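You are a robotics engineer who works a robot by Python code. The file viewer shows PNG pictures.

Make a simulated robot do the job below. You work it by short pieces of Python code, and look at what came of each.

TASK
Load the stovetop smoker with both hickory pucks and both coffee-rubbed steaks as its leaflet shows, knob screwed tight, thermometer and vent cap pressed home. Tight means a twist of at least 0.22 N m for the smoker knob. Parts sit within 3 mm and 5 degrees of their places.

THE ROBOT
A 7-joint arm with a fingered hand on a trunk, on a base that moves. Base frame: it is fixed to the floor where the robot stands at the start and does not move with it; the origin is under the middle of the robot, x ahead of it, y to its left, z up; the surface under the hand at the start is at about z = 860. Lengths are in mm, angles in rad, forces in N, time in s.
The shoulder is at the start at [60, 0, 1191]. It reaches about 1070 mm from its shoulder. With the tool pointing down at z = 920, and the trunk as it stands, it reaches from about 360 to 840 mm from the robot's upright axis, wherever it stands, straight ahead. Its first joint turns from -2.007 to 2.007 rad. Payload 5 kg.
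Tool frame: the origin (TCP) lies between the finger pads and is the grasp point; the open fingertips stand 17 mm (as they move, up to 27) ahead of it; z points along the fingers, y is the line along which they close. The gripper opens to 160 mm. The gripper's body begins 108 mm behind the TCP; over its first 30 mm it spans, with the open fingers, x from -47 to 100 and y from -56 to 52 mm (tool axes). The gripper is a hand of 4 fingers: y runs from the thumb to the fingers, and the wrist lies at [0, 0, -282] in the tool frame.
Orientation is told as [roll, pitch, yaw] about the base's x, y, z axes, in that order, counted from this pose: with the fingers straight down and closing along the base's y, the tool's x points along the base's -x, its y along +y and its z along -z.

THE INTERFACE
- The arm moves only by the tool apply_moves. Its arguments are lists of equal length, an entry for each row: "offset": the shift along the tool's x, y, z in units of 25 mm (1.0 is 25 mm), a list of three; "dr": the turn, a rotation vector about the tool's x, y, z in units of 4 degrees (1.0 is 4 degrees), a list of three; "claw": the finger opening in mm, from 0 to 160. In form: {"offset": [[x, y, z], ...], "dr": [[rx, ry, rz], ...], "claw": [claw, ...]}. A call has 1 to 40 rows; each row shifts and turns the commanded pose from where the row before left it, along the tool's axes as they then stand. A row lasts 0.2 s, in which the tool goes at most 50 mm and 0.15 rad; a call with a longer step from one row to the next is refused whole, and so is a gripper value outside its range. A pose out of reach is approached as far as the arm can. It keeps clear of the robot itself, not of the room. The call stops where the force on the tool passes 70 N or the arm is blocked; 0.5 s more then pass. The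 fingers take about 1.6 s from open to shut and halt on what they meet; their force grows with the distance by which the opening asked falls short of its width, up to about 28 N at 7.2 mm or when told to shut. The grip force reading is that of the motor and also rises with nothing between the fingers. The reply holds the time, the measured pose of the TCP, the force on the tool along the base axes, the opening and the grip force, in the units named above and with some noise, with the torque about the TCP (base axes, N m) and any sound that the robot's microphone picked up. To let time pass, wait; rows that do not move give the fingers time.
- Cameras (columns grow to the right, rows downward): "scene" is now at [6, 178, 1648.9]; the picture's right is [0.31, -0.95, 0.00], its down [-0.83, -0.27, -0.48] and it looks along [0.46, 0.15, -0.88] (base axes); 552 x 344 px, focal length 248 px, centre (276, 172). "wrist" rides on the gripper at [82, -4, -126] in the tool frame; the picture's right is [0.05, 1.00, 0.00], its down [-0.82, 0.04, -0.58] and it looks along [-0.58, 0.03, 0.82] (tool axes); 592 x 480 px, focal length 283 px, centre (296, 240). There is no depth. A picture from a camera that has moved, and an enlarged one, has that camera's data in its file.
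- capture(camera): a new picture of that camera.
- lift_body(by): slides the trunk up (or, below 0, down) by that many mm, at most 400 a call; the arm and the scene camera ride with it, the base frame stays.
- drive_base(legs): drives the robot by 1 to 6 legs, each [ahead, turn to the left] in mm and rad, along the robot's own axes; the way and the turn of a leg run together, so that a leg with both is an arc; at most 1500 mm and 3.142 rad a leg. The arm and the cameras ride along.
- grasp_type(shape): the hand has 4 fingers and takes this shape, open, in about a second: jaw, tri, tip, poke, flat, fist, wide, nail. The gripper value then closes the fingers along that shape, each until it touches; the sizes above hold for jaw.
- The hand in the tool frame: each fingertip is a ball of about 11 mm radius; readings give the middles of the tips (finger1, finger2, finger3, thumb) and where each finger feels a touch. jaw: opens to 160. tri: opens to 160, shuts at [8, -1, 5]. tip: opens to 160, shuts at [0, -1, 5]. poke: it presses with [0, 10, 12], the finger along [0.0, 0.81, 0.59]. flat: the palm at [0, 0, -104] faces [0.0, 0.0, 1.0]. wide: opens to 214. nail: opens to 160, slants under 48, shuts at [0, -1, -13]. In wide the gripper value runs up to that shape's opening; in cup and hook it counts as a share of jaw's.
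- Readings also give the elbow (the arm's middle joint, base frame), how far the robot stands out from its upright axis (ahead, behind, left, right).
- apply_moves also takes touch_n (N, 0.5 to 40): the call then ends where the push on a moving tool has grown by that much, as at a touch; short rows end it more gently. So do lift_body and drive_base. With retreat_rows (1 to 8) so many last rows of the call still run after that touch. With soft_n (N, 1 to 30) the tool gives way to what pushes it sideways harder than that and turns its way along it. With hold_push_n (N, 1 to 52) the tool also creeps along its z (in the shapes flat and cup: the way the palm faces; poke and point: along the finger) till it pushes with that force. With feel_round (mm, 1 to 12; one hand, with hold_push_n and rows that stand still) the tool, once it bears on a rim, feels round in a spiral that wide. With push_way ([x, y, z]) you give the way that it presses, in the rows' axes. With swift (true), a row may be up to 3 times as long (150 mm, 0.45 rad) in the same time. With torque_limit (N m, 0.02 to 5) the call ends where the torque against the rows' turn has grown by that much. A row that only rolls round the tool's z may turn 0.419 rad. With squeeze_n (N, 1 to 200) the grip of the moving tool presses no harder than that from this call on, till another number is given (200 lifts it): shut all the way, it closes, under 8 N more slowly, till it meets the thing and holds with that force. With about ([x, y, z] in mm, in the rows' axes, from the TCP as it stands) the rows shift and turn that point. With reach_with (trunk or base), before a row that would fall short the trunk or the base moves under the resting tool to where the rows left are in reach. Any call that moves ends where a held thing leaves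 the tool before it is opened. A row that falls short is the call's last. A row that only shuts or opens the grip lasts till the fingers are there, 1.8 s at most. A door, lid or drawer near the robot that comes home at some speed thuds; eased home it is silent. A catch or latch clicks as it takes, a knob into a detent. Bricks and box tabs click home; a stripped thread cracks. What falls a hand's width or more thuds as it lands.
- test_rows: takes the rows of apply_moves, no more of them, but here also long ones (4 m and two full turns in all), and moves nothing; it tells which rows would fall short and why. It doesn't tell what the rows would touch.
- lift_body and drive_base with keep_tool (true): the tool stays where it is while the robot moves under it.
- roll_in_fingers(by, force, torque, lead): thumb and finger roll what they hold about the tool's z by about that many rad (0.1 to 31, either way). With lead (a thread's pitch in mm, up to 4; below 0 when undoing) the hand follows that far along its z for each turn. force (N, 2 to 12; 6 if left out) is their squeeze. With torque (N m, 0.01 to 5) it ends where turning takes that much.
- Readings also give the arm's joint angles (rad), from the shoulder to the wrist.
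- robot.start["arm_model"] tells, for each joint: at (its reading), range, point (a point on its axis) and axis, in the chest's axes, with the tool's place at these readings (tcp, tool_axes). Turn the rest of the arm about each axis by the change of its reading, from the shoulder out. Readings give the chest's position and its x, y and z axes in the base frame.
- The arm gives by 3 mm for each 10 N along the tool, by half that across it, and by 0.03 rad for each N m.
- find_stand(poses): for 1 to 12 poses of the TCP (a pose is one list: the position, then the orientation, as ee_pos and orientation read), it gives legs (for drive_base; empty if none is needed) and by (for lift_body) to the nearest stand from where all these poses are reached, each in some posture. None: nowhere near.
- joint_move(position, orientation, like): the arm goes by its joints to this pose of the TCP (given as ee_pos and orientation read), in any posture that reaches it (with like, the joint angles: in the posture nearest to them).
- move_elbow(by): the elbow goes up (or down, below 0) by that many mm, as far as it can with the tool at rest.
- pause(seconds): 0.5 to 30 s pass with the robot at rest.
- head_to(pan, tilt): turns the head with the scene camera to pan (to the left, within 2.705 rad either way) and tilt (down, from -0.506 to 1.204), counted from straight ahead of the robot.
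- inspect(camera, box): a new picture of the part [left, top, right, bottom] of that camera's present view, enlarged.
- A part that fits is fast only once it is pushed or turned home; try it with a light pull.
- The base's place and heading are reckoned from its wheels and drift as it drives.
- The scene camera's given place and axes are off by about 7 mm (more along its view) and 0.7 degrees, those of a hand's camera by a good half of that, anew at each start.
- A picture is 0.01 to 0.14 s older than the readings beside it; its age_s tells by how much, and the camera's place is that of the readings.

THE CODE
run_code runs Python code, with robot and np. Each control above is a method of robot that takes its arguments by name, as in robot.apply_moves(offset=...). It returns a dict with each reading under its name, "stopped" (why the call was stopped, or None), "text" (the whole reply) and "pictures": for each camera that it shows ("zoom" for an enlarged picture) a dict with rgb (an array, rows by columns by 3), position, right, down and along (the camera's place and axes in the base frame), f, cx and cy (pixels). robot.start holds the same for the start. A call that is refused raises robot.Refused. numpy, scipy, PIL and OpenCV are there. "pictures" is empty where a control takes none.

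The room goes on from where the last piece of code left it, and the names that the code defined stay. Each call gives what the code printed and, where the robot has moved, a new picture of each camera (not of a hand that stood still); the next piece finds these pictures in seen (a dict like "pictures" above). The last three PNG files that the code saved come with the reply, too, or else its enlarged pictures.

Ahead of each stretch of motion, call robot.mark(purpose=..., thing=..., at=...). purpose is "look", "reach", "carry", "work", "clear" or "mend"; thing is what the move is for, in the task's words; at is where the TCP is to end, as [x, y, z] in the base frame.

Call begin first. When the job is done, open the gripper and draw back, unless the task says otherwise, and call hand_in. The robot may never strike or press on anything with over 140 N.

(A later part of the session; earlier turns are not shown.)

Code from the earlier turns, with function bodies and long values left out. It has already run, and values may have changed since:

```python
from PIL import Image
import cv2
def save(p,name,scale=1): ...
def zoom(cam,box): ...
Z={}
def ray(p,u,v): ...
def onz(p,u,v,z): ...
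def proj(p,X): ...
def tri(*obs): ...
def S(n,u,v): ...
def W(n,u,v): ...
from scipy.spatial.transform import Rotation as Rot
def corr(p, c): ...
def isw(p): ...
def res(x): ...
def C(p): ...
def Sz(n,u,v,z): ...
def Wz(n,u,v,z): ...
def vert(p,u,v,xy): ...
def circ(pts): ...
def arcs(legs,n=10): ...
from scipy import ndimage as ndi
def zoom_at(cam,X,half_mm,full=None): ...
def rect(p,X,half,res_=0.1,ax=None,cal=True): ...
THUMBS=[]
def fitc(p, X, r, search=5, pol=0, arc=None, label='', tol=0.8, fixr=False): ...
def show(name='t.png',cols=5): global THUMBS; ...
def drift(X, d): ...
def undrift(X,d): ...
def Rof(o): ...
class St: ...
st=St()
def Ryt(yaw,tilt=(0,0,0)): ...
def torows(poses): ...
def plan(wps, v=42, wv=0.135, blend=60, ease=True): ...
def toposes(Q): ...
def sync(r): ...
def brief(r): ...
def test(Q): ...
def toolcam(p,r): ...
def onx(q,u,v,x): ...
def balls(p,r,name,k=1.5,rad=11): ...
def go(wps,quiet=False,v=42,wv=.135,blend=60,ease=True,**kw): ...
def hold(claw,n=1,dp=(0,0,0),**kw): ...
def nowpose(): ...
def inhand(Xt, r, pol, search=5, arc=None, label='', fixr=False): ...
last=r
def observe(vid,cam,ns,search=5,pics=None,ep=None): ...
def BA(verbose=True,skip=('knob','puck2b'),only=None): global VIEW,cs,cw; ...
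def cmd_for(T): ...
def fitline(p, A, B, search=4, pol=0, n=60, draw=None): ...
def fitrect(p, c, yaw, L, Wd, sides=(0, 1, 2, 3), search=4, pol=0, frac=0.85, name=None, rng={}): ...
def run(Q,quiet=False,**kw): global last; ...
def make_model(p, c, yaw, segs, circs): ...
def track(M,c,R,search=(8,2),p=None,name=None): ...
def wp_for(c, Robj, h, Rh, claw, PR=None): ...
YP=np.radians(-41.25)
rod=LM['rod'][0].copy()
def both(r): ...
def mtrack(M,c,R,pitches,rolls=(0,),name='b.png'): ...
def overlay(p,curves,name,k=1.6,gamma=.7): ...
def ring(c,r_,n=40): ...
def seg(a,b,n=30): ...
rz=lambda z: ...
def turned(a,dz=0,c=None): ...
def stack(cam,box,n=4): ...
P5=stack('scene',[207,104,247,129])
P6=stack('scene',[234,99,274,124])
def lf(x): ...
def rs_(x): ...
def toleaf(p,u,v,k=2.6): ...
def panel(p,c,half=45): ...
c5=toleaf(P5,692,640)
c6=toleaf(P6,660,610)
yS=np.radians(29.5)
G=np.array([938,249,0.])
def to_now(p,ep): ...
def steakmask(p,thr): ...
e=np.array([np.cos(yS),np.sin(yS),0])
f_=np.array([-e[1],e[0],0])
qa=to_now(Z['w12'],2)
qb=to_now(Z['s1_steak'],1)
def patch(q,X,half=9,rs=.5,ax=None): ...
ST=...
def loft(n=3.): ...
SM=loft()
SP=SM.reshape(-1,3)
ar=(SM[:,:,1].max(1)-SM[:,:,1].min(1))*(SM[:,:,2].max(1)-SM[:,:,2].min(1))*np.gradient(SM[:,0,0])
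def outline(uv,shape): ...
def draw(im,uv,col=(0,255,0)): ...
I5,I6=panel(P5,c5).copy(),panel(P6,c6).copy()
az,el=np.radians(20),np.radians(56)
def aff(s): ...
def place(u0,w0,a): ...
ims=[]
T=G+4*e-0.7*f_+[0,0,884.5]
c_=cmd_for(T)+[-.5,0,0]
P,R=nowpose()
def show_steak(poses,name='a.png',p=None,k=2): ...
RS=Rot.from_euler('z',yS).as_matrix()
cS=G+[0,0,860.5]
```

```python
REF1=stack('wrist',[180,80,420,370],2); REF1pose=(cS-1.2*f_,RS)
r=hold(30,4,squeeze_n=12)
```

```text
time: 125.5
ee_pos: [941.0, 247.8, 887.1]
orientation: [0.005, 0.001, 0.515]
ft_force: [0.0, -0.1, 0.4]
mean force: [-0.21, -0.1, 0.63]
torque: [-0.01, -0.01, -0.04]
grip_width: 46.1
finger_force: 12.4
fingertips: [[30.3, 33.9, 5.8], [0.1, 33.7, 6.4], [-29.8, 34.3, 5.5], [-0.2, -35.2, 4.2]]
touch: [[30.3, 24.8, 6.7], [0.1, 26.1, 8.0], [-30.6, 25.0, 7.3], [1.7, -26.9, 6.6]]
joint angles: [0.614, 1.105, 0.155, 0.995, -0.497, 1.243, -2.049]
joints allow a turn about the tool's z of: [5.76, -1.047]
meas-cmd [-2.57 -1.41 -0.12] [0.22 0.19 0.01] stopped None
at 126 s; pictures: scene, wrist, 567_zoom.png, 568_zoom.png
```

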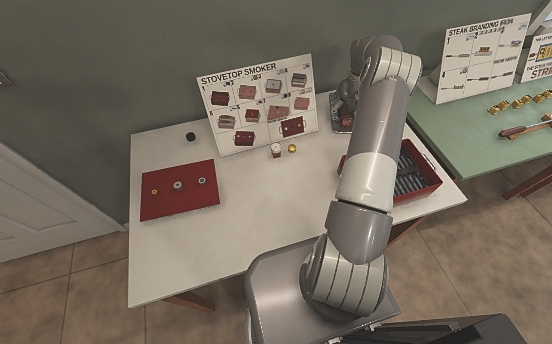

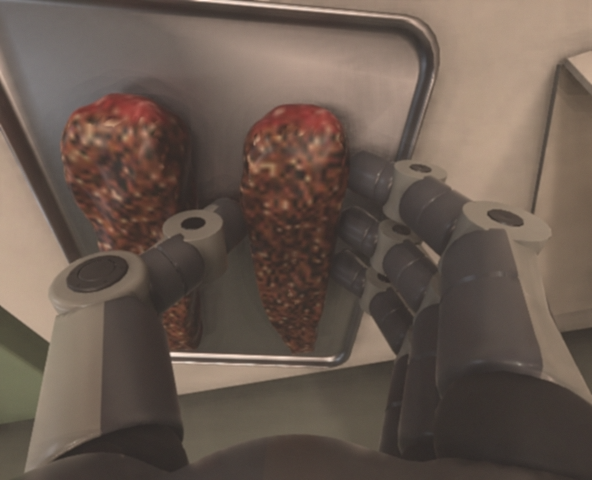

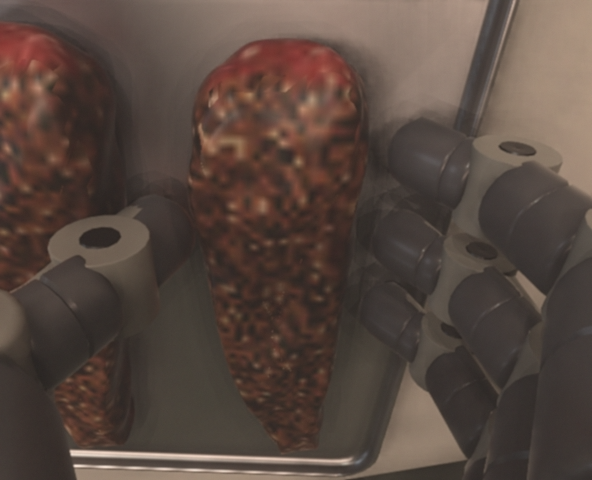

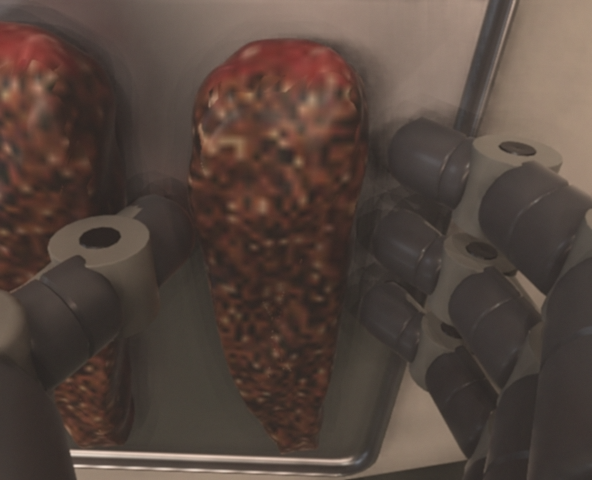

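```python
from scipy.optimize import minimize
def toppts(s0=-48,s1=100,step=1.,n=3.,fr=.72):
    s=np.arange(s0,s1,step); L,Rr_,T_,B_=[np.interp(s,ST[:,0],ST[:,j]) for j in range(1,5)]; c=np.linspace(-fr,fr,34); cz=(1-np.abs(c)**n)**(1/n)
    return np.stack([np.repeat(s[:,None],34,1),(L+Rr_)[:,None]/2+(L-Rr_)[:,None]/2*c,(T_+B_)[:,None]/2+(T_-B_)[:,None]/2*cz],-1)
TP=toppts()
def tex(q,g,c,Rs,sig=1.2):
    uv=proj(q,TP@Rs.T+c)-.5; a=ndi.map_coordinates(g,[uv[...,1],uv[...,0]],order=1,mode='nearest'); a=ndi.gaussian_filter(a,sig)-ndi.gaussian_filter(a,5); a/=np.sqrt(ndi.gaussian_filter(a*a,8))+1e-4; return a/np.linalg.norm(a)
gray=lambda p:np.log(p['rgb'].astype(float).sum(2)+10)
def steak_track(ref,c,Rs,p=None,rng=6,dof=(0,1,2,3,4,5),mask=None):
    p=p or robot.capture(camera='wrist')['pictures']['wrist']; q=C(p); g=gray(p); c=np.array(c,float); m=1 if mask is None else mask
    def pose(x):
        y=np.zeros(6); y[list(dof)]=x; Rn=Rs@Rot.from_rotvec(np.radians(y[3:])).as_matrix(); return c+Rs@([20,0,25]+y[:3])-Rn@[20,0,25],Rn
    sc=lambda x,sig:-(tex(q,g,*pose(x),sig)*RT_[sig]*m).sum()
    RT_={sg:tex(*ref,sg) for sg in (2.,1.2)}; n=len(dof); cand=[]
    for a in np.arange(-rng,rng+.1,1.5):
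        for b in np.arange(-rng,rng+.1,1.5):
            for yw in (-4,-2,0,2,4):
                x=np.zeros(n); x[0],x[1],x[-1]=a,b,yw; cand.append((sc(x,2.),x))
    best=None
    for _,x in sorted(cand,key=lambda t:t[0])[:3]:
        for sg in (2.,1.2): x=minimize(sc,x,args=(sg,),method='Powell',options=dict(xtol=.03,ftol=1e-4,maxfev=500)).x
        if best is None or sc(x,1.2)<best[0]: best=(sc(x,1.2),x)
    c2,R2=pose(best[1]); print('  ncc',round(-best[0],2),'delta',best[1],'rpy',Rot.from_matrix(R2).as_euler('xyz',degrees=True)); return c2,R2
refS1=(C(Z['w12']),gray(Z['w12']),cS.copy(),RS.copy())
P,R=nowpose(); p=zoom('wrist',[180,80,420,370]); c_,R_=steak_track(refS1,cS,RS,p,dof=(0,1,2,5)); hS,RhS=R.T@(c_-P),R.T@R_; print(hS)
ZR=916.1; UP=np.array([np.cos(YP),np.sin(YP),0]); WP=np.array([-np.sin(YP),np.cos(YP),0]); RF=Rot.from_euler('z',YP-np.radians(2.5)).as_matrix()
def final(sg,rodxy=None):
    o=np.r_[(rod if rodxy is None else rodxy)[:2],ZR]; return o+0.5*UP+(sg*52.5+1.7)*WP-RF@[32.5,0,0],RF
def rolled(sg,th,inb=1.5,dz=0,rodxy=None):
    c,Rf=final(sg,rodxy); k=np.array([0,-20. if sg>0 else 14.,9]); a=np.radians(th); Rn=Rf@Rot.from_euler('x',sg*a).as_matrix()
    return c+Rf@k-sg*WP*(9*a+inb)+[0,0,dz]-Rn@k,Rn
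PR=(P,R); wa=wp_for(*rolled(1,22,dz=105),hS,RhS,30,PR); wb=wp_for(*rolled(1,22,dz=45),hS,RhS,30,PR); wc=wp_for(*rolled(1,22,dz=0),hS,RhS,30,PR); print(wc)
w1=(st.p+[-10,-10,120],st.yaw-.05,30,[0,0,0])
r=test(plan([w1,wa,wc],v=30))
```

```text
ncc 0.94 delta [-0.24  0.24 -0.68 -0.6 ] rpy [ 0.   0.  28.9]
[ 2.35  2.91 25.05]
(array([710.44,  51.68, 948.7 ]), np.float64(-0.7537952300282491), 30, array([-0.38, -0.  , -0.  ]))
18 every row is in reach
fingertips at the last pose, as now bent (base frame): [[711.0, 96.0, 955.0], [733.0, 76.0, 955.0], [755.0, 55.0, 955.0], [689.0, 29.0, 931.0]]
at 126 s; pictures: scene, wrist, 572_zoom.png
```

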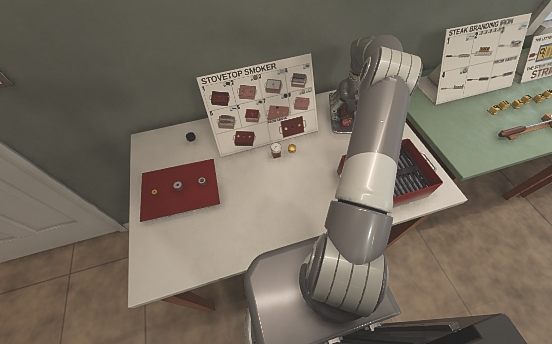

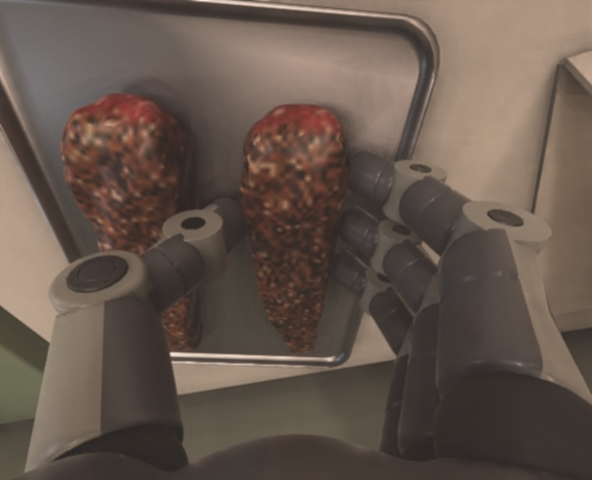

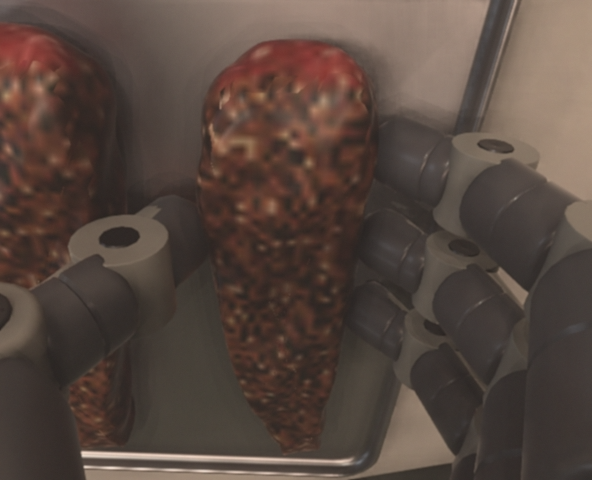

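```python
robot.mark(purpose='carry',thing='coffee-rubbed steak',at=[710,52,949])
r=run(plan([(st.p+[0,0,130],st.yaw,30,[0,0,0]),wa,wb],v=30,blend=60))
P,R=nowpose(); p=zoom('wrist',[180,80,420,370]); c_,R_=steak_track(refS1,P+R@hS,R@RhS,p,rng=3); hS,RhS=R.T@(c_-P),R.T@R_; print(hS)
pf=robot.capture(camera='wrist')['pictures']['wrist']
def pan_curves(rodxy):
    o=np.r_[rodxy[:2],956.5]; K=[o+a*130.7*UP+b*96.2*WP for a,b in [(-1,-1),(1,-1),(1,1),(-1,1)]]
    return [seg(K[i],K[(i+1)%4],60) for i in range(4)]+[ring(np.r_[rodxy[:2],994.3],3,16),ring(np.r_[rodxy[:2],945.5],12,24)]
overlay(pf,pan_curves(rod),'a.png',k=2.2)
```

```text
time: 129.6
ee_pos: [709.2, 50.9, 993.2]
orientation: [0.38, 0.003, -0.748]
ft_force: [0.0, -0.4, -2.4]
torque: [0.03, 0.04, 0.01]
grip_width: 45.6
finger_force: 11.6
fingertips: [[30.3, 33.9, 5.8], [-0.3, 33.3, 7.2], [-29.8, 33.9, 6.0], [-0.2, -35.2, 4.2]]
touch: [[29.9, 25.2, 7.1], [-0.8, 25.5, 8.3], [-29.5, 25.5, 7.8], [0.9, -26.5, 6.1]]
joint angles: [1.093, 0.248, 0.113, 2.288, 0.517, 0.546, -1.667]
joints allow a turn about the tool's z of: [6.283, -2.094]
meas-cmd [-1.24 -0.78 -0.5 ] [0.11 0.45 0.33] stopped None
  ncc 0.67 delta [ 0.31 -0.19 -0.67 -1.13  0.5  -0.22] rpy [ 20.26   0.88 -43.67]
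[ 2.27  2.3  25.54]
at 130 s; pictures: scene, wrist, a.png
```

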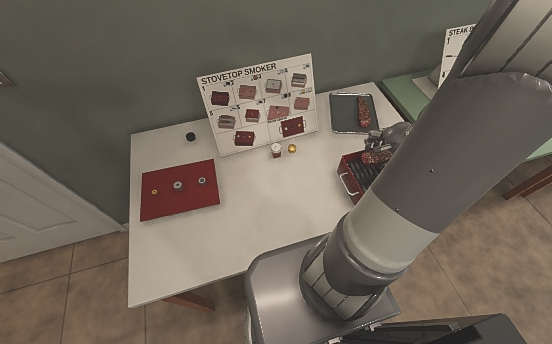

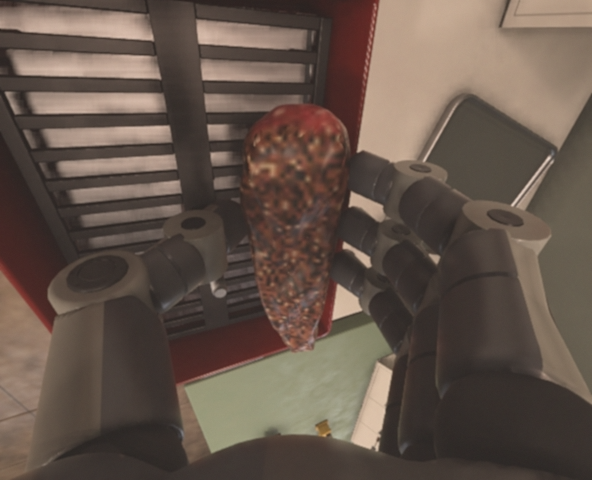

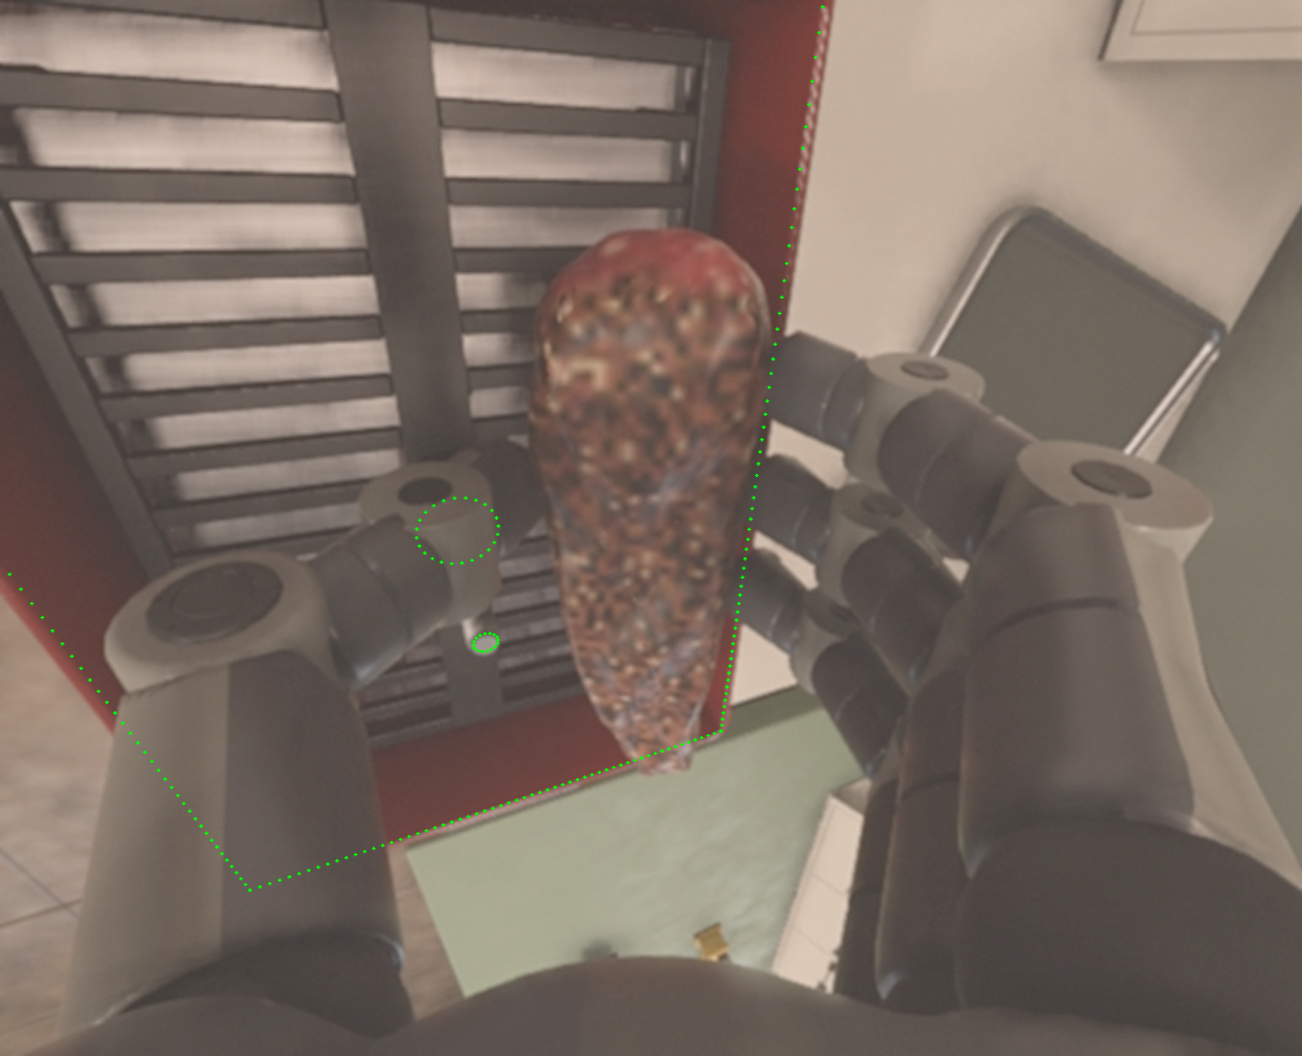

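```python
wc=wp_for(*rolled(1,21.5,inb=1.0,dz=0),hS,RhS,30,(P,R)); up=lambda w,dz:(w[0]+[0,0,dz],)+tuple(w[1:])
Q=np.vstack([plan([up(wc,10)],v=5,ease=False)]); Q=np.vstack([Q]+[Q[-1]-np.r_[0,0,dz,np.zeros(5)] for dz in (3,5,7,9,11,13)])
r=run(Q,touch_n=2.5)
def rep(sg,c,Rs,rodxy=None):
    o=np.r_[(rod if rodxy is None else rodxy)[:2],ZR]; m=c+Rs@[32.5,0,0]-o; X=SP@Rs.T+c
    print('  steak u',round(m@UP-.5,1),'w err',round(m@WP-(sg*52.5+1.7),1),'z',round(m[2],1),'lowest',round(X[:,2].min()-ZR,1),'rpy vs place',Rot.from_matrix(RF.T@Rs).as_euler('xyz',degrees=True))
def rodnow():
    Y,d,o=fitc(zoom_at('wrist',rod,10),rod,2.97,4,-1,label='rod'); print('  rod seen',Y,round(d,2)); return Y,d
P,R=nowpose(); p=zoom('wrist',[180,80,420,370]); c_,R_=steak_track(refS1,P+R@hS,R@RhS,p,rng=3); rep(1,c_,R_); print(P)
pf=robot.capture(camera='wrist')['pictures']['wrist']; overlay(pf,pan_curves(rod),'a.png',k=2.2)
```

```text
time: 132.5
ee_pos: [707.4, 51.0, 950.9]
orientation: [0.403, -0.018, -0.758]
ft_force: [-0.1, 0.0, -2.1]
torque: [0.0, 0.06, 0.02]
grip_width: 45.6
finger_force: 12.1
fingertips: [[30.3, 33.9, 5.8], [-0.3, 33.3, 7.2], [-29.8, 33.9, 6.0], [-0.2, -35.2, 4.2]]
touch: [[30.6, 25.9, 6.1], [0.5, 25.9, 8.0], [-30.4, 24.7, 7.1], [2.0, -26.0, 6.4]]
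joint angles: [1.187, 0.344, 0.213, 2.334, 0.759, 0.38, -1.855]
joints allow a turn about the tool's z of: [5.411, -2.618]
stopped in row 12: the force on the tool changed by as much as was asked; the commanded pose now lies on the row's line, as far along as the tool got
meas-cmd [-1.73 -1.4  -0.01] [-0.05  0.16 -0.14] stopped stopped in row 12: the force on the tool changed by as much as was asked; the commanded pose now lies on the row's line, as far along as the tool got
  ncc 0.65 delta [ 0.15  0.2  -0.25  0.1   0.04 -0.14] rpy [ 21.76  -0.25 -44.33]
  steak u 0.4 w err -2.0 z 10.4 lowest 4.1 rpy vs place [21.76 -0.25 -0.58]
[708.49  51.33 949.14]
at 133 s; pictures: scene, wrist, a.png
```

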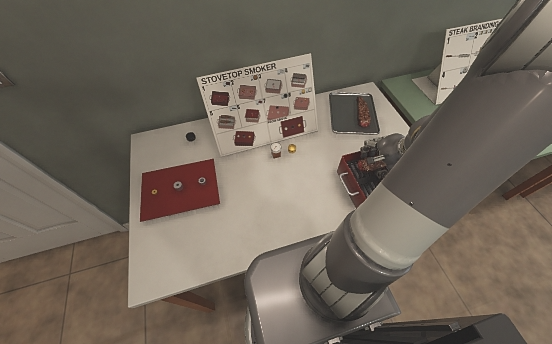

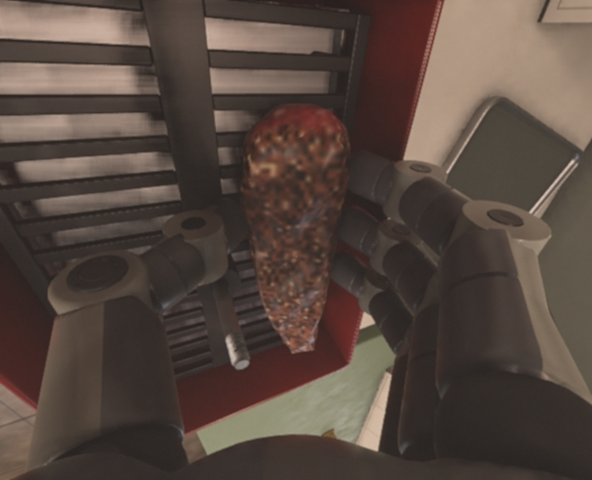

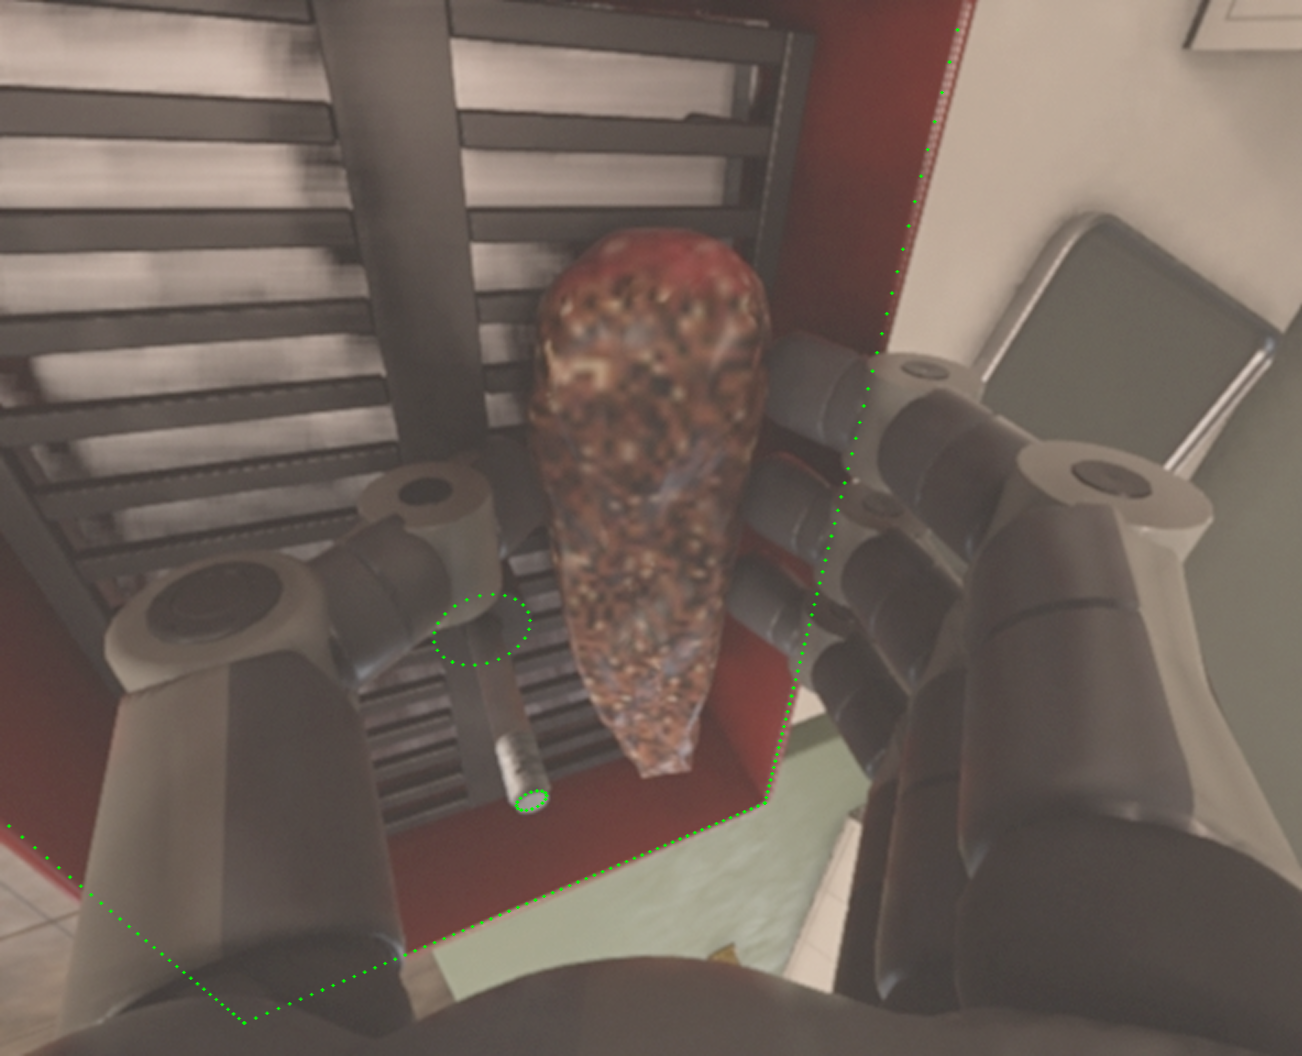

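```python
robot.mark(purpose='clear',thing='coffee-rubbed steak',at=[707,51,1040])
b=st.p.copy()
Q=np.array([np.r_[b+[0,0,dz],st.yaw,c,st.tilt] for dz,c in [(0.5,50),(1.2,50),(2,54),(2.8,58),(2.8,58),(2.8,58)]])
r=run(Q)
P,R=nowpose(); p=zoom('wrist',[180,80,440,370]); c_,R_=steak_track(refS1,*final(1),p,rng=6); rep(1,c_,R_); rodnow(); THUMBS.clear()
show_steak([final(1)])
```

```text
time: 134.9
ee_pos: [707.5, 50.9, 954.3]
orientation: [0.403, -0.019, -0.76]
ft_force: [-0.3, -0.5, 2.2]
mean force: [0.02, -0.27, 0.96]
torque: [-0.02, 0.11, 0.03]
grip_width: 56.9
finger_force: 0.0
fingertips: [[30.2, 39.0, 6.7], [-0.2, 38.9, 7.4], [-30.2, 38.6, 7.1], [-0.2, -42.6, 3.9]]
touch: [-, -, -, [7.5, -46.9, 18.7]]
joint angles: [1.18, 0.337, 0.206, 2.332, 0.749, 0.387, -1.845]
joints allow a turn about the tool's z of: [5.411, -2.618]
meas-cmd [-1.63 -1.5   0.59] [-0.09  0.12 -0.26] stopped None
  ncc 0.72 delta [-2.2  -1.98 -1.92 -0.34 -0.36  3.17] rpy [ -0.35  -0.35 -40.58]
  steak u -2.1 w err -1.3 z -1.8 lowest -2.3 rpy vs place [-0.35 -0.35  3.17]
  rod seen [704.71  -0.93 994.29] 6.11
at 135 s; pictures: scene, wrist, a.png
```

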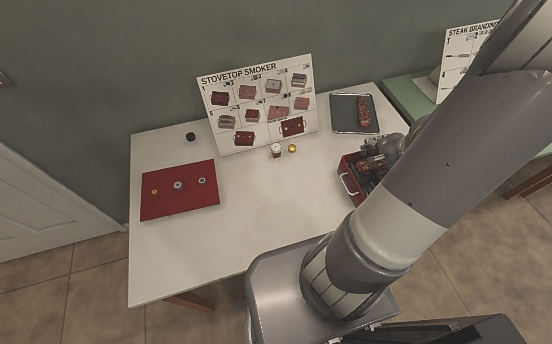

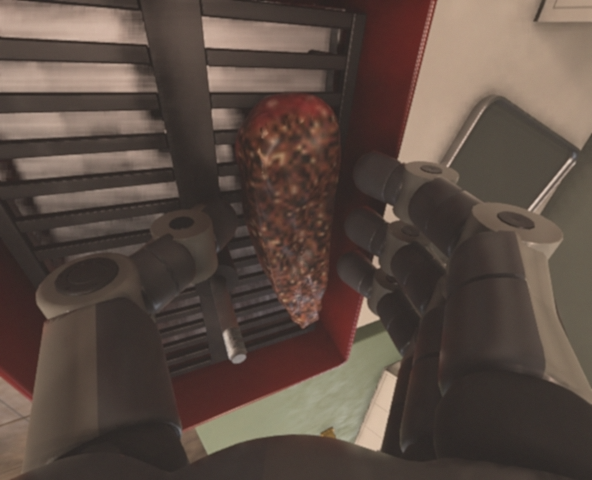

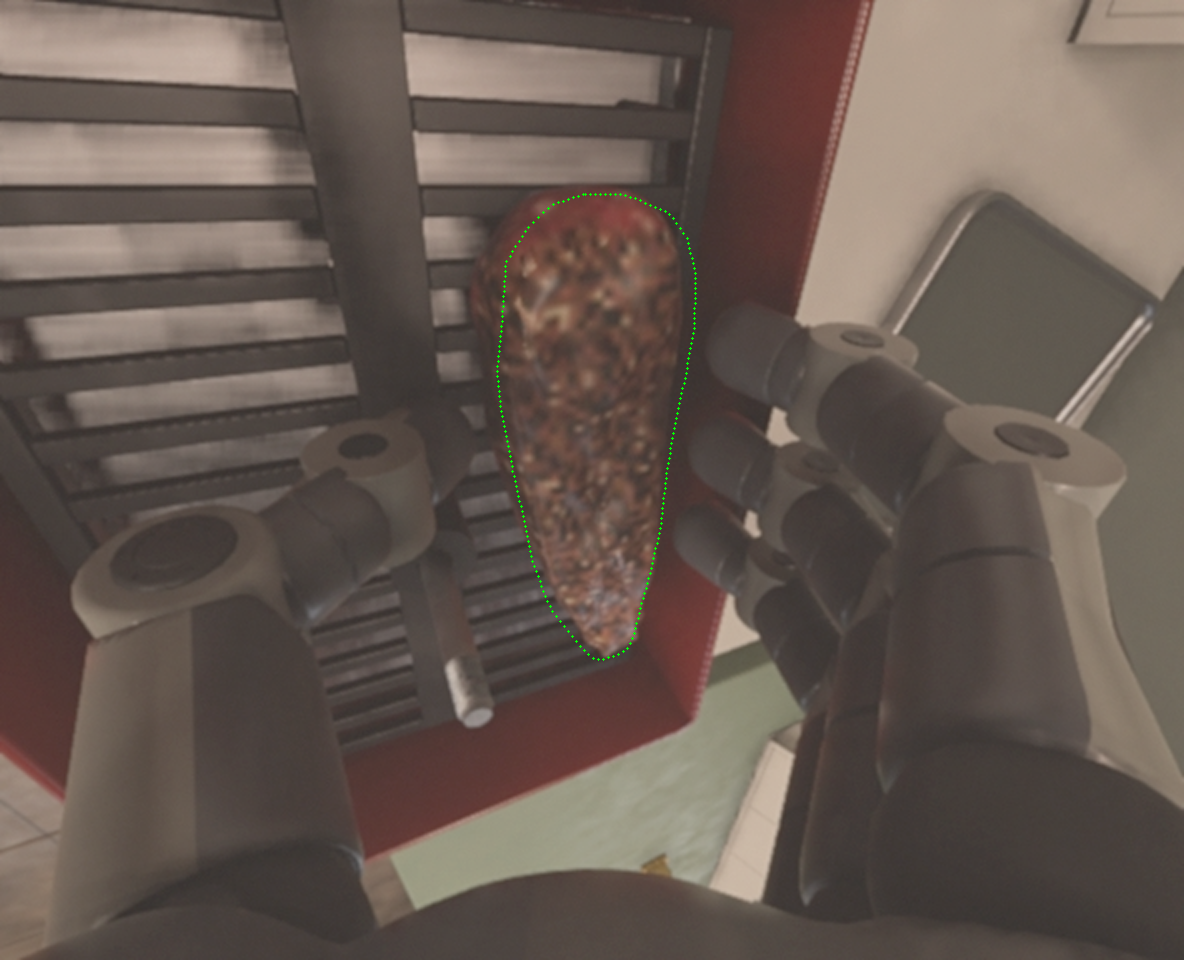

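```python
def rimlines(p,parts,dr=np.zeros(3),search=3,im=None):
    # outer silhouette of the rim; parts: (side,lo,hi). gives planes through the camera and the model segments
    o=np.r_[rod[:2],955.3]+dr; K=[o+a*134.0*UP+b*99.3*WP for a,b in [(-1,-1),(1,-1),(1,1),(-1,1)]]; out=[]; cam=C(p)['position']
    for s_,lo,hi in parts:
        A_,B_=K[s_],K[(s_+1)%4]; A_,B_=A_+(B_-A_)*lo,A_+(B_-A_)*hi; a,b=fitline(p,A_,B_,search,0 if s_==9 else 1,draw=im); n=np.cross(a-cam,b-cam); n/=np.linalg.norm(n)
        e_=(B_-A_)/np.linalg.norm(B_-A_); nr=np.array([e_[1],-e_[0],0]); n*=np.sign(n@nr)
        out.append((s_,n,(A_+B_)/2-dr,cam))
    return out
for k,parts in (('w5_pan',[(0,.05,.35),(1,.15,.85),(2,.75,.95)]),('w8_pan',[(0,.75,.95),(3,.15,.85),(2,.05,.35)])):
    for s_,n,M_,cam in rimlines(Z[k],parts): print(k,s_,n,round((cam-M_)@n,2))
pf=stack('wrist',[0,0,592,480],3); im=cv2.resize(pf['rgb'],None,fx=2,fy=2,interpolation=cv2.INTER_CUBIC)
Ls=rimlines(pf,[(2,.72,.95),(1,.52,.95),(0,.3,.55)],im=im); Image.fromarray(im).save('a.png')
for s_,n,M_,cam in Ls: print(s_,n,round((cam-M_)@n,2))
Y,d=rodnow(); show('b.png'); print(C(pf)['position'])
```

```text
w5_pan 0 [-0.59 -0.67  0.44] -1.64
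w5_pan 1 [ 0.42 -0.37  0.83] -0.71
w5_pan 2 [0.58 0.66 0.48] 0.64
w8_pan 0 [-0.59 -0.67  0.46] -1.72
w8_pan 3 [-0.43  0.35  0.83] -0.26
w8_pan 2 [0.58 0.67 0.46] 0.46
2 [0.48 0.54 0.69] 1.06
1 [ 0.29 -0.28  0.92] 0.52
0 [-0.49 -0.58  0.65] -0.05
  rod seen [704.71  -0.93 994.29] 6.11
[ 611.15   73.6  1066.18]
at 135 s; pictures: a.png, b.png
```

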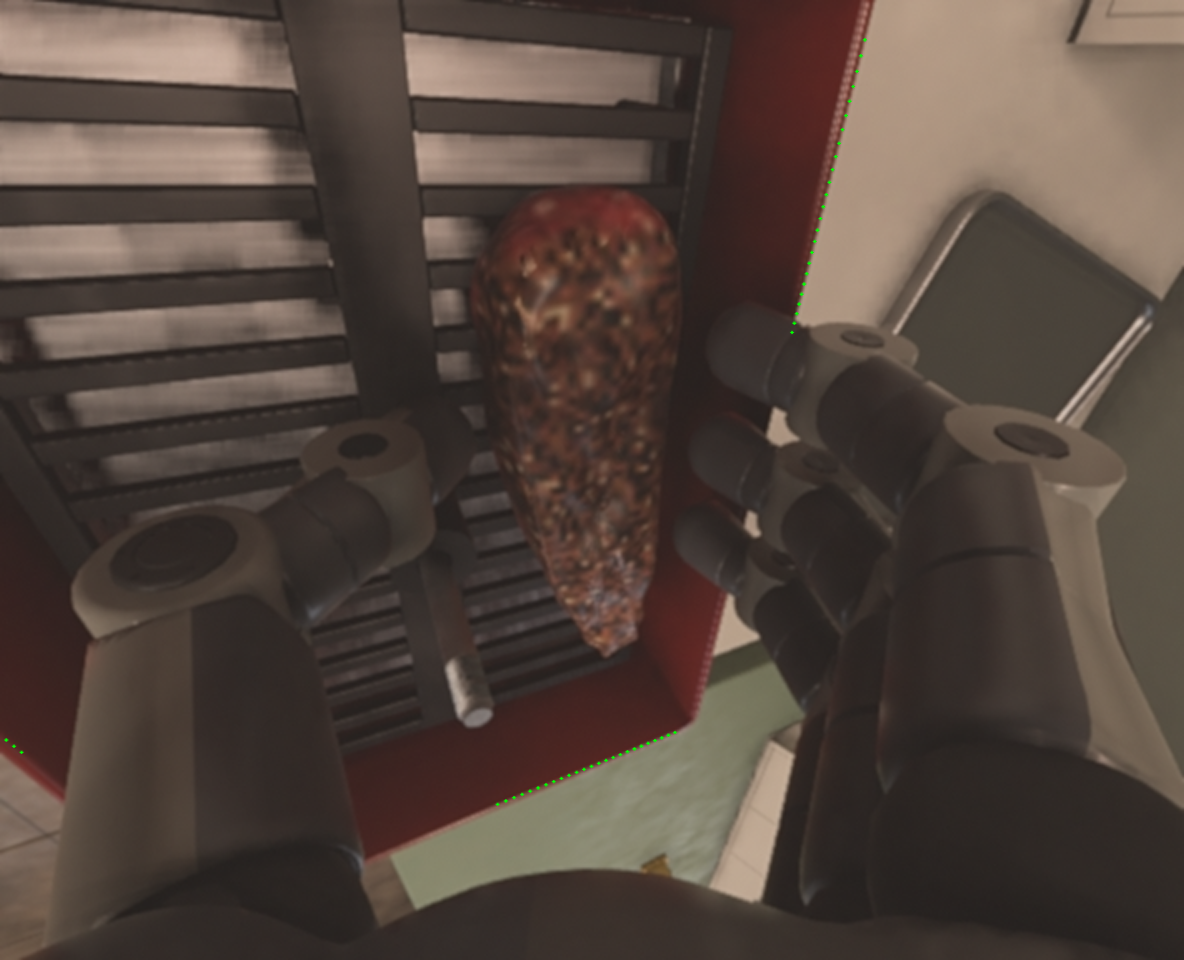

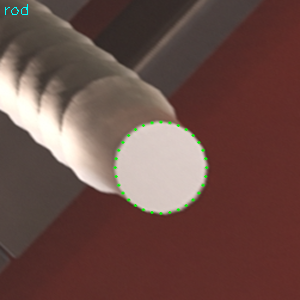

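```python
def uwz(X): X=np.array(X)-np.r_[rod[:2],ZR]; return np.stack([X@UP,X@WP,X[...,2]],-1)
tips=lambda P,R,r:np.array(r['fingertips'])@R.T+P
print(uwz(tips(P,R,last)))
X=uwz(SP@R_.T+c_)
def contact(X,u,h,rad=11.5,sg=1):
    d2=rad**2-(X[:,0]-u)**2-(X[:,2]-h)**2; ok=d2>0; return sg*(sg*X[ok,1]-np.sqrt(d2[ok])).min()
th_now=uwz(P+R@[0,-35.5,4.2]); wc_=contact(X,-66,th_now[2]+1); print(th_now,wc_)
robot.mark(purpose='work',thing='coffee-rubbed steak',at=(st.p-35*UP+6*WP).tolist())
b=st.p.copy(); du=-66-th_now[0]; dw=wc_+3.6-th_now[1]; print(du,dw)
rows=[(0,0,1.5,57),(.25*du,0,1.5,52),(.6*du,0,1,45),(.9*du,0,1,45),(du,.3*dw,1,45),(du+.5,.6*dw,1,45),(du+1,.85*dw,1,45),(du+1.5,dw,1,45),(du+1.5,dw,1,45),(du+1.5,dw,1,45)]
r=run(np.array([np.r_[b+a*UP+w_*WP+[0,0,z],st.yaw,c,st.tilt] for a,w_,z,c in rows]))
P,R=nowpose(); p=zoom('wrist',[180,120,440,400]); c_,R_=steak_track(refS1,*final(1),p,rng=4); rep(1,c_,R_); rodnow(); THUMBS.clear(); print(uwz(tips(P,R,last)))
show_steak([final(1)])
```

```text
[[-59.66  81.19  45.73]
 [-29.27  80.13  45.58]
 [  0.69  78.52  46.25]
 [-31.87   3.9   16.66]]
[-31.84  10.55  19.18] 13.381783757717624
-34.15936575848214 6.432621140897233
time: 137.0
ee_pos: [687.3, 77.4, 954.3]
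orientation: [0.405, -0.019, -0.76]
ft_force: [-1.1, 0.3, 0.6]
mean force: [-0.59, -0.21, 0.53]
torque: [-0.01, 0.0, -0.03]
grip_width: 45.2
finger_force: 0.0
fingertips: [[30.6, 32.4, 6.8], [1.1, 33.0, 6.3], [-29.6, 32.6, 7.3], [-0.5, -37.2, 3.7]]
touch: [-, -, -, [-0.8, -26.7, 9.6]]
joint angles: [1.164, 0.298, 0.255, 2.398, 0.824, 0.333, -1.838]
joints allow a turn about the tool's z of: [5.236, -2.793]
meas-cmd [-1.52 -1.37 -0.41] [-0.    0.04 -0.26] stopped None
  ncc 0.64 delta [-1.41  0.15 -3.71 -0.95 -0.5   1.59] rpy [ -0.95  -0.49 -42.15]
  steak u -1.2 w err 0.1 z -3.6 lowest -4.2 rpy vs place [-0.95 -0.49  1.6 ]
  rod seen [703.49   0.41 994.29] 6.0
[[-92.62  81.36  42.09]
 [-63.15  80.58  43.32]
 [-32.45  79.42  42.8 ]
 [-63.62  14.99  18.12]]
at 137 s; pictures: scene, wrist, a.png
```

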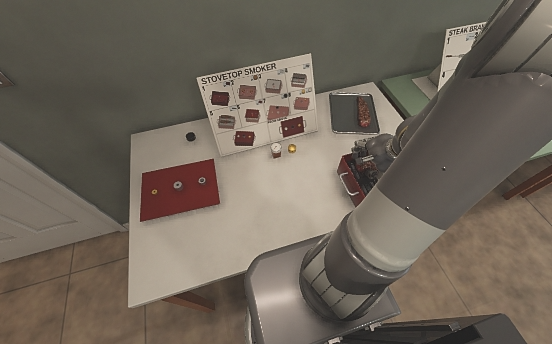

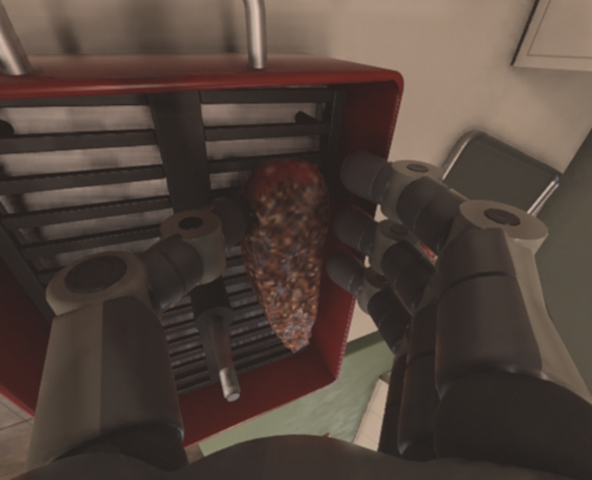

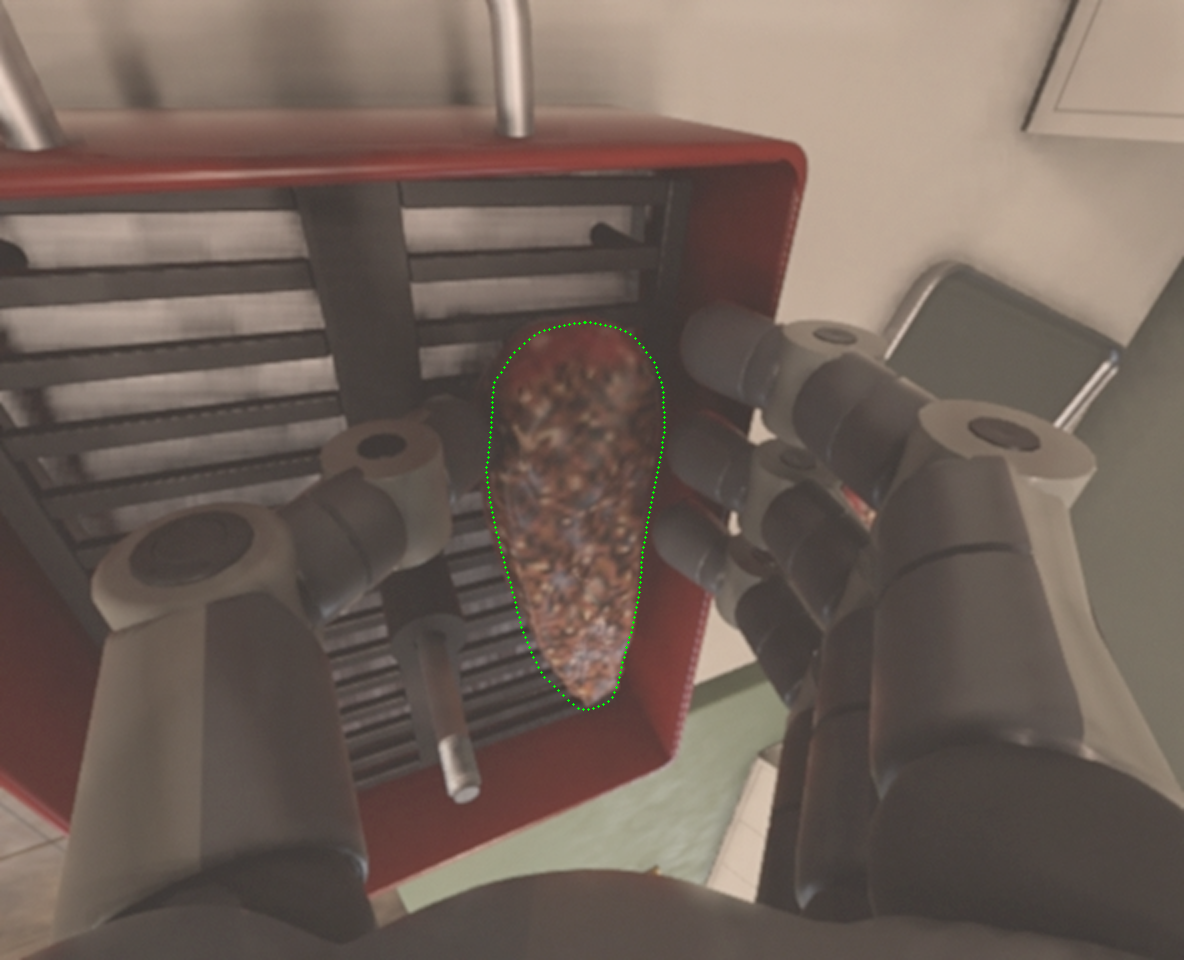

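```python
ps=stack('scene',[335,88,388,138],3); R2=Rot.from_euler('z',yS-np.radians(4.6)).as_matrix()
cS2,RS2=steak_track(refS1,G-76.5*f_+[0,0,860.5],R2,ps,rng=6,dof=(0,1,5)); print(cS2); show_steak([(cS2,RS2)],'b.png',ps,k=1.5)
yS2=Rot.from_matrix(RS2).as_euler('xyz')[2]
T2=cS2+RS2@[4,-3,0]; T2[2]=0; yH2=yS2-np.pi+np.radians(3)
robot.mark(purpose='clear',thing='coffee-rubbed steak',at=(st.p+[0,0,90]).tolist())
b=st.p.copy()
wps=[(b-2.5*WP+[0,0,6],st.yaw,47,st.tilt),(b-3*WP+[0,0,110],st.yaw,50,st.tilt*.8),(T2+[-20,0,1040],yH2+.2,80,[0,0,0]),(T2+[0,0,975],yH2,80,[0,0,0])]
r=test(plan(wps+[(T2+[0,0,882],yH2,60,[0,0,0])],blend=35,wv=.14))
if r['text'].startswith('every'):
    Q=plan(wps,blend=35,wv=.14); robot.mark(purpose='reach',thing='coffee-rubbed steak',at=[T2[0],T2[1],885])
    r=run(Q); Z['w13']=stack('wrist',[120,0,470,380],2)
    cS2,RS2=steak_track(refS1,cS2,RS2,Z['w13'],rng=4,dof=(0,1,5)); print(cS2,nowpose()[0]); show_steak([(cS2,RS2)],'a.png',Z['w13'])
```

```text
ncc 0.47 delta [-0.37 -3.02 -0.94] rpy [ 0.    0.   23.96]
[976.47 179.82 860.5 ]
21 every row is in reach
fingertips at the last pose, as now bent (base frame): [[1022.0, 163.0, 874.0], [995.0, 150.0, 874.0], [969.0, 136.0, 874.0], [964.0, 212.0, 877.0]]
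time: 141.5
ee_pos: [979.5, 179.5, 973.0]
orientation: [-0.006, -0.003, -2.67]
ft_force: [-0.1, 0.5, -0.1]
torque: [0.04, 0.01, 0.0]
grip_width: 78.8
finger_force: 0.0
fingertips: [[30.3, 50.0, 7.2], [0.7, 50.0, 7.3], [-30.2, 49.4, 7.1], [-1.5, -52.5, 4.3]]
joint angles: [0.531, 1.089, -0.291, 0.815, -0.166, 1.511, 0.754]
joints allow a turn about the tool's z of: [2.443, -4.014]
meas-cmd [-1.84  0.8  -2.  ] [0.23 0.31 0.06] stopped None
  ncc 0.48 delta [ 1.56 -0.48 -0.19] rpy [ 0.    0.   23.76]
[978.07 180.08 860.5 ] [980.92 178.9  971.04]
at 142 s; pictures: scene, wrist, b.png, a.png
```

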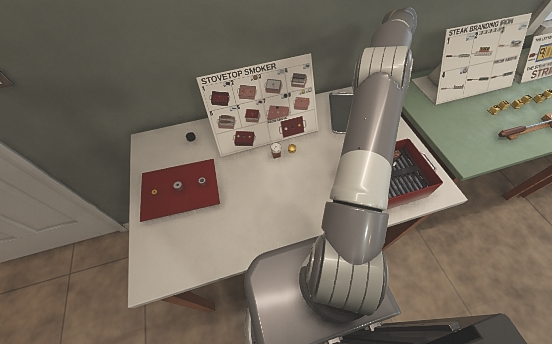

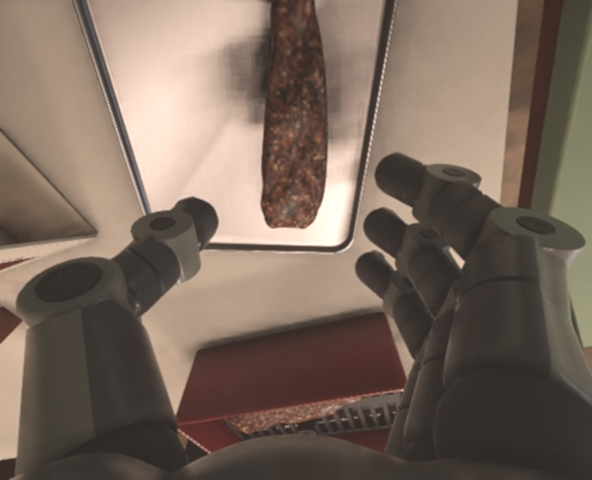

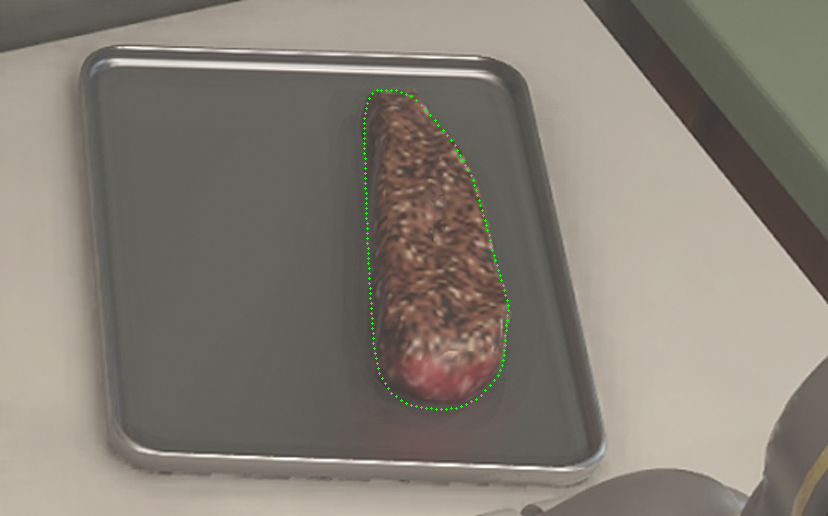

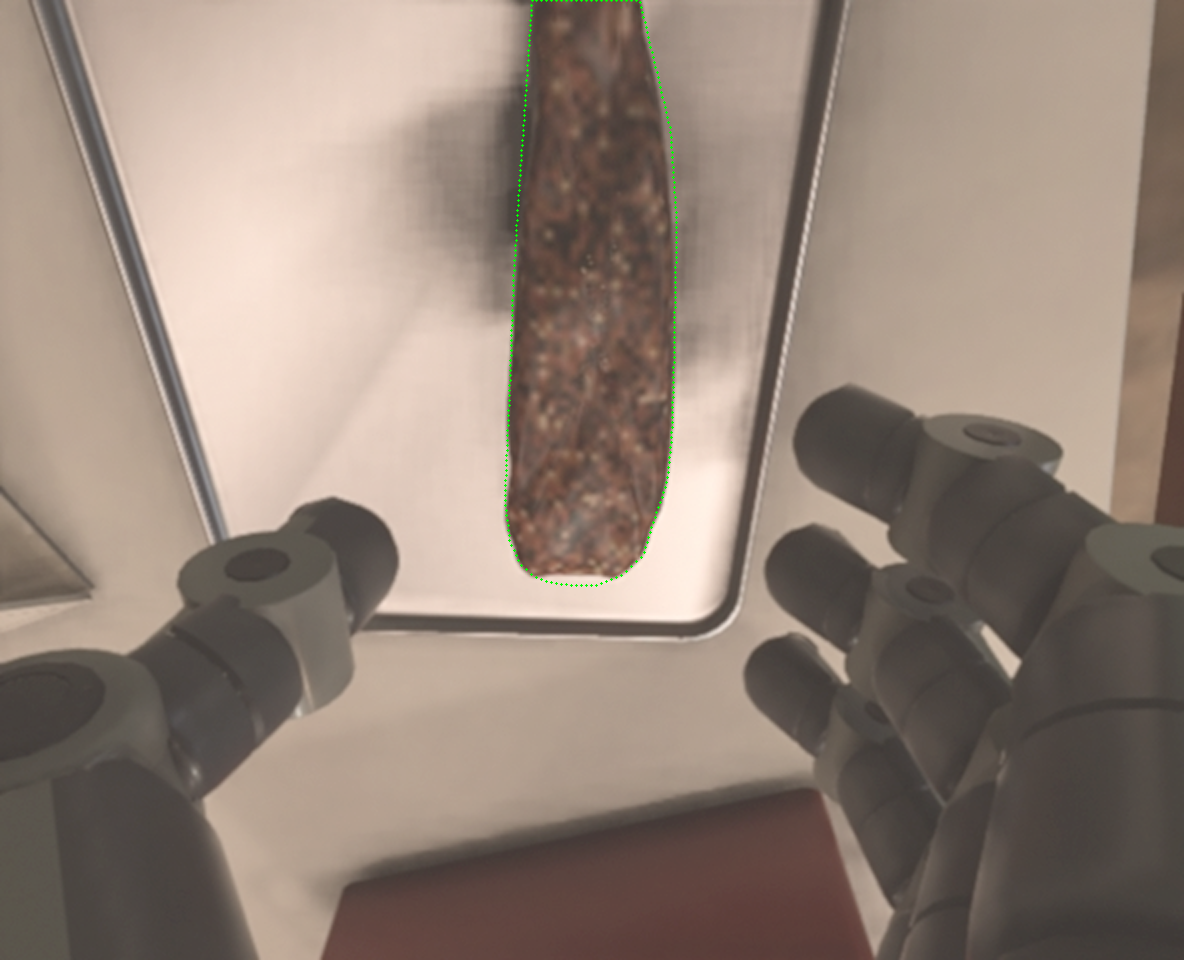

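```python
refS2=(C(Z['w13']),gray(Z['w13']),cS2.copy(),RS2.copy())
T=cS2+RS2@[4,-2.3,0]; T[2]=884.5; c_=cmd_for(T)
r=go([(c_+[0,0,40],yH2,59,[0,0,0]),(c_,yH2,59,[0,0,0])],v=20,blend=10,touch_n=3); P,R=nowpose(); print(P,T)
TPfull=TP.copy(); TP=toppts(-45,80)
p=zoom('wrist',[200,0,400,310]); c_,R_=steak_track(refS2,cS2,RS2,p,rng=4,dof=(0,1,2,5)); print(R.T@(c_-P)); show_steak([(c_,R_)])
```

```text
time: 145.5
ee_pos: [979.7, 179.1, 888.1]
orientation: [-0.006, -0.002, -2.668]
ft_force: [-0.1, -0.9, 0.1]
torque: [-0.01, 0.0, -0.04]
grip_width: 59.3
finger_force: 0.1
fingertips: [[30.1, 40.7, 5.9], [0.1, 39.6, 5.5], [-30.3, 39.7, 6.1], [0.2, -42.2, 4.6]]
joint angles: [0.534, 1.192, -0.272, 0.834, -0.099, 1.354, 0.806]
joints allow a turn about the tool's z of: [2.443, -4.014]
meas-cmd [-3.37 -0.28 -0.36] [0.25 0.26 0.18] stopped None
[979.72 181.28 886.43] [982.65 179.58 884.5 ]
  ncc 0.8 delta [-0.27  1.6   0.47  0.04] rpy [ 0.    0.   23.81]
[-2.14 -1.14 25.47]
at 145 s; pictures: scene, wrist, a.png
```

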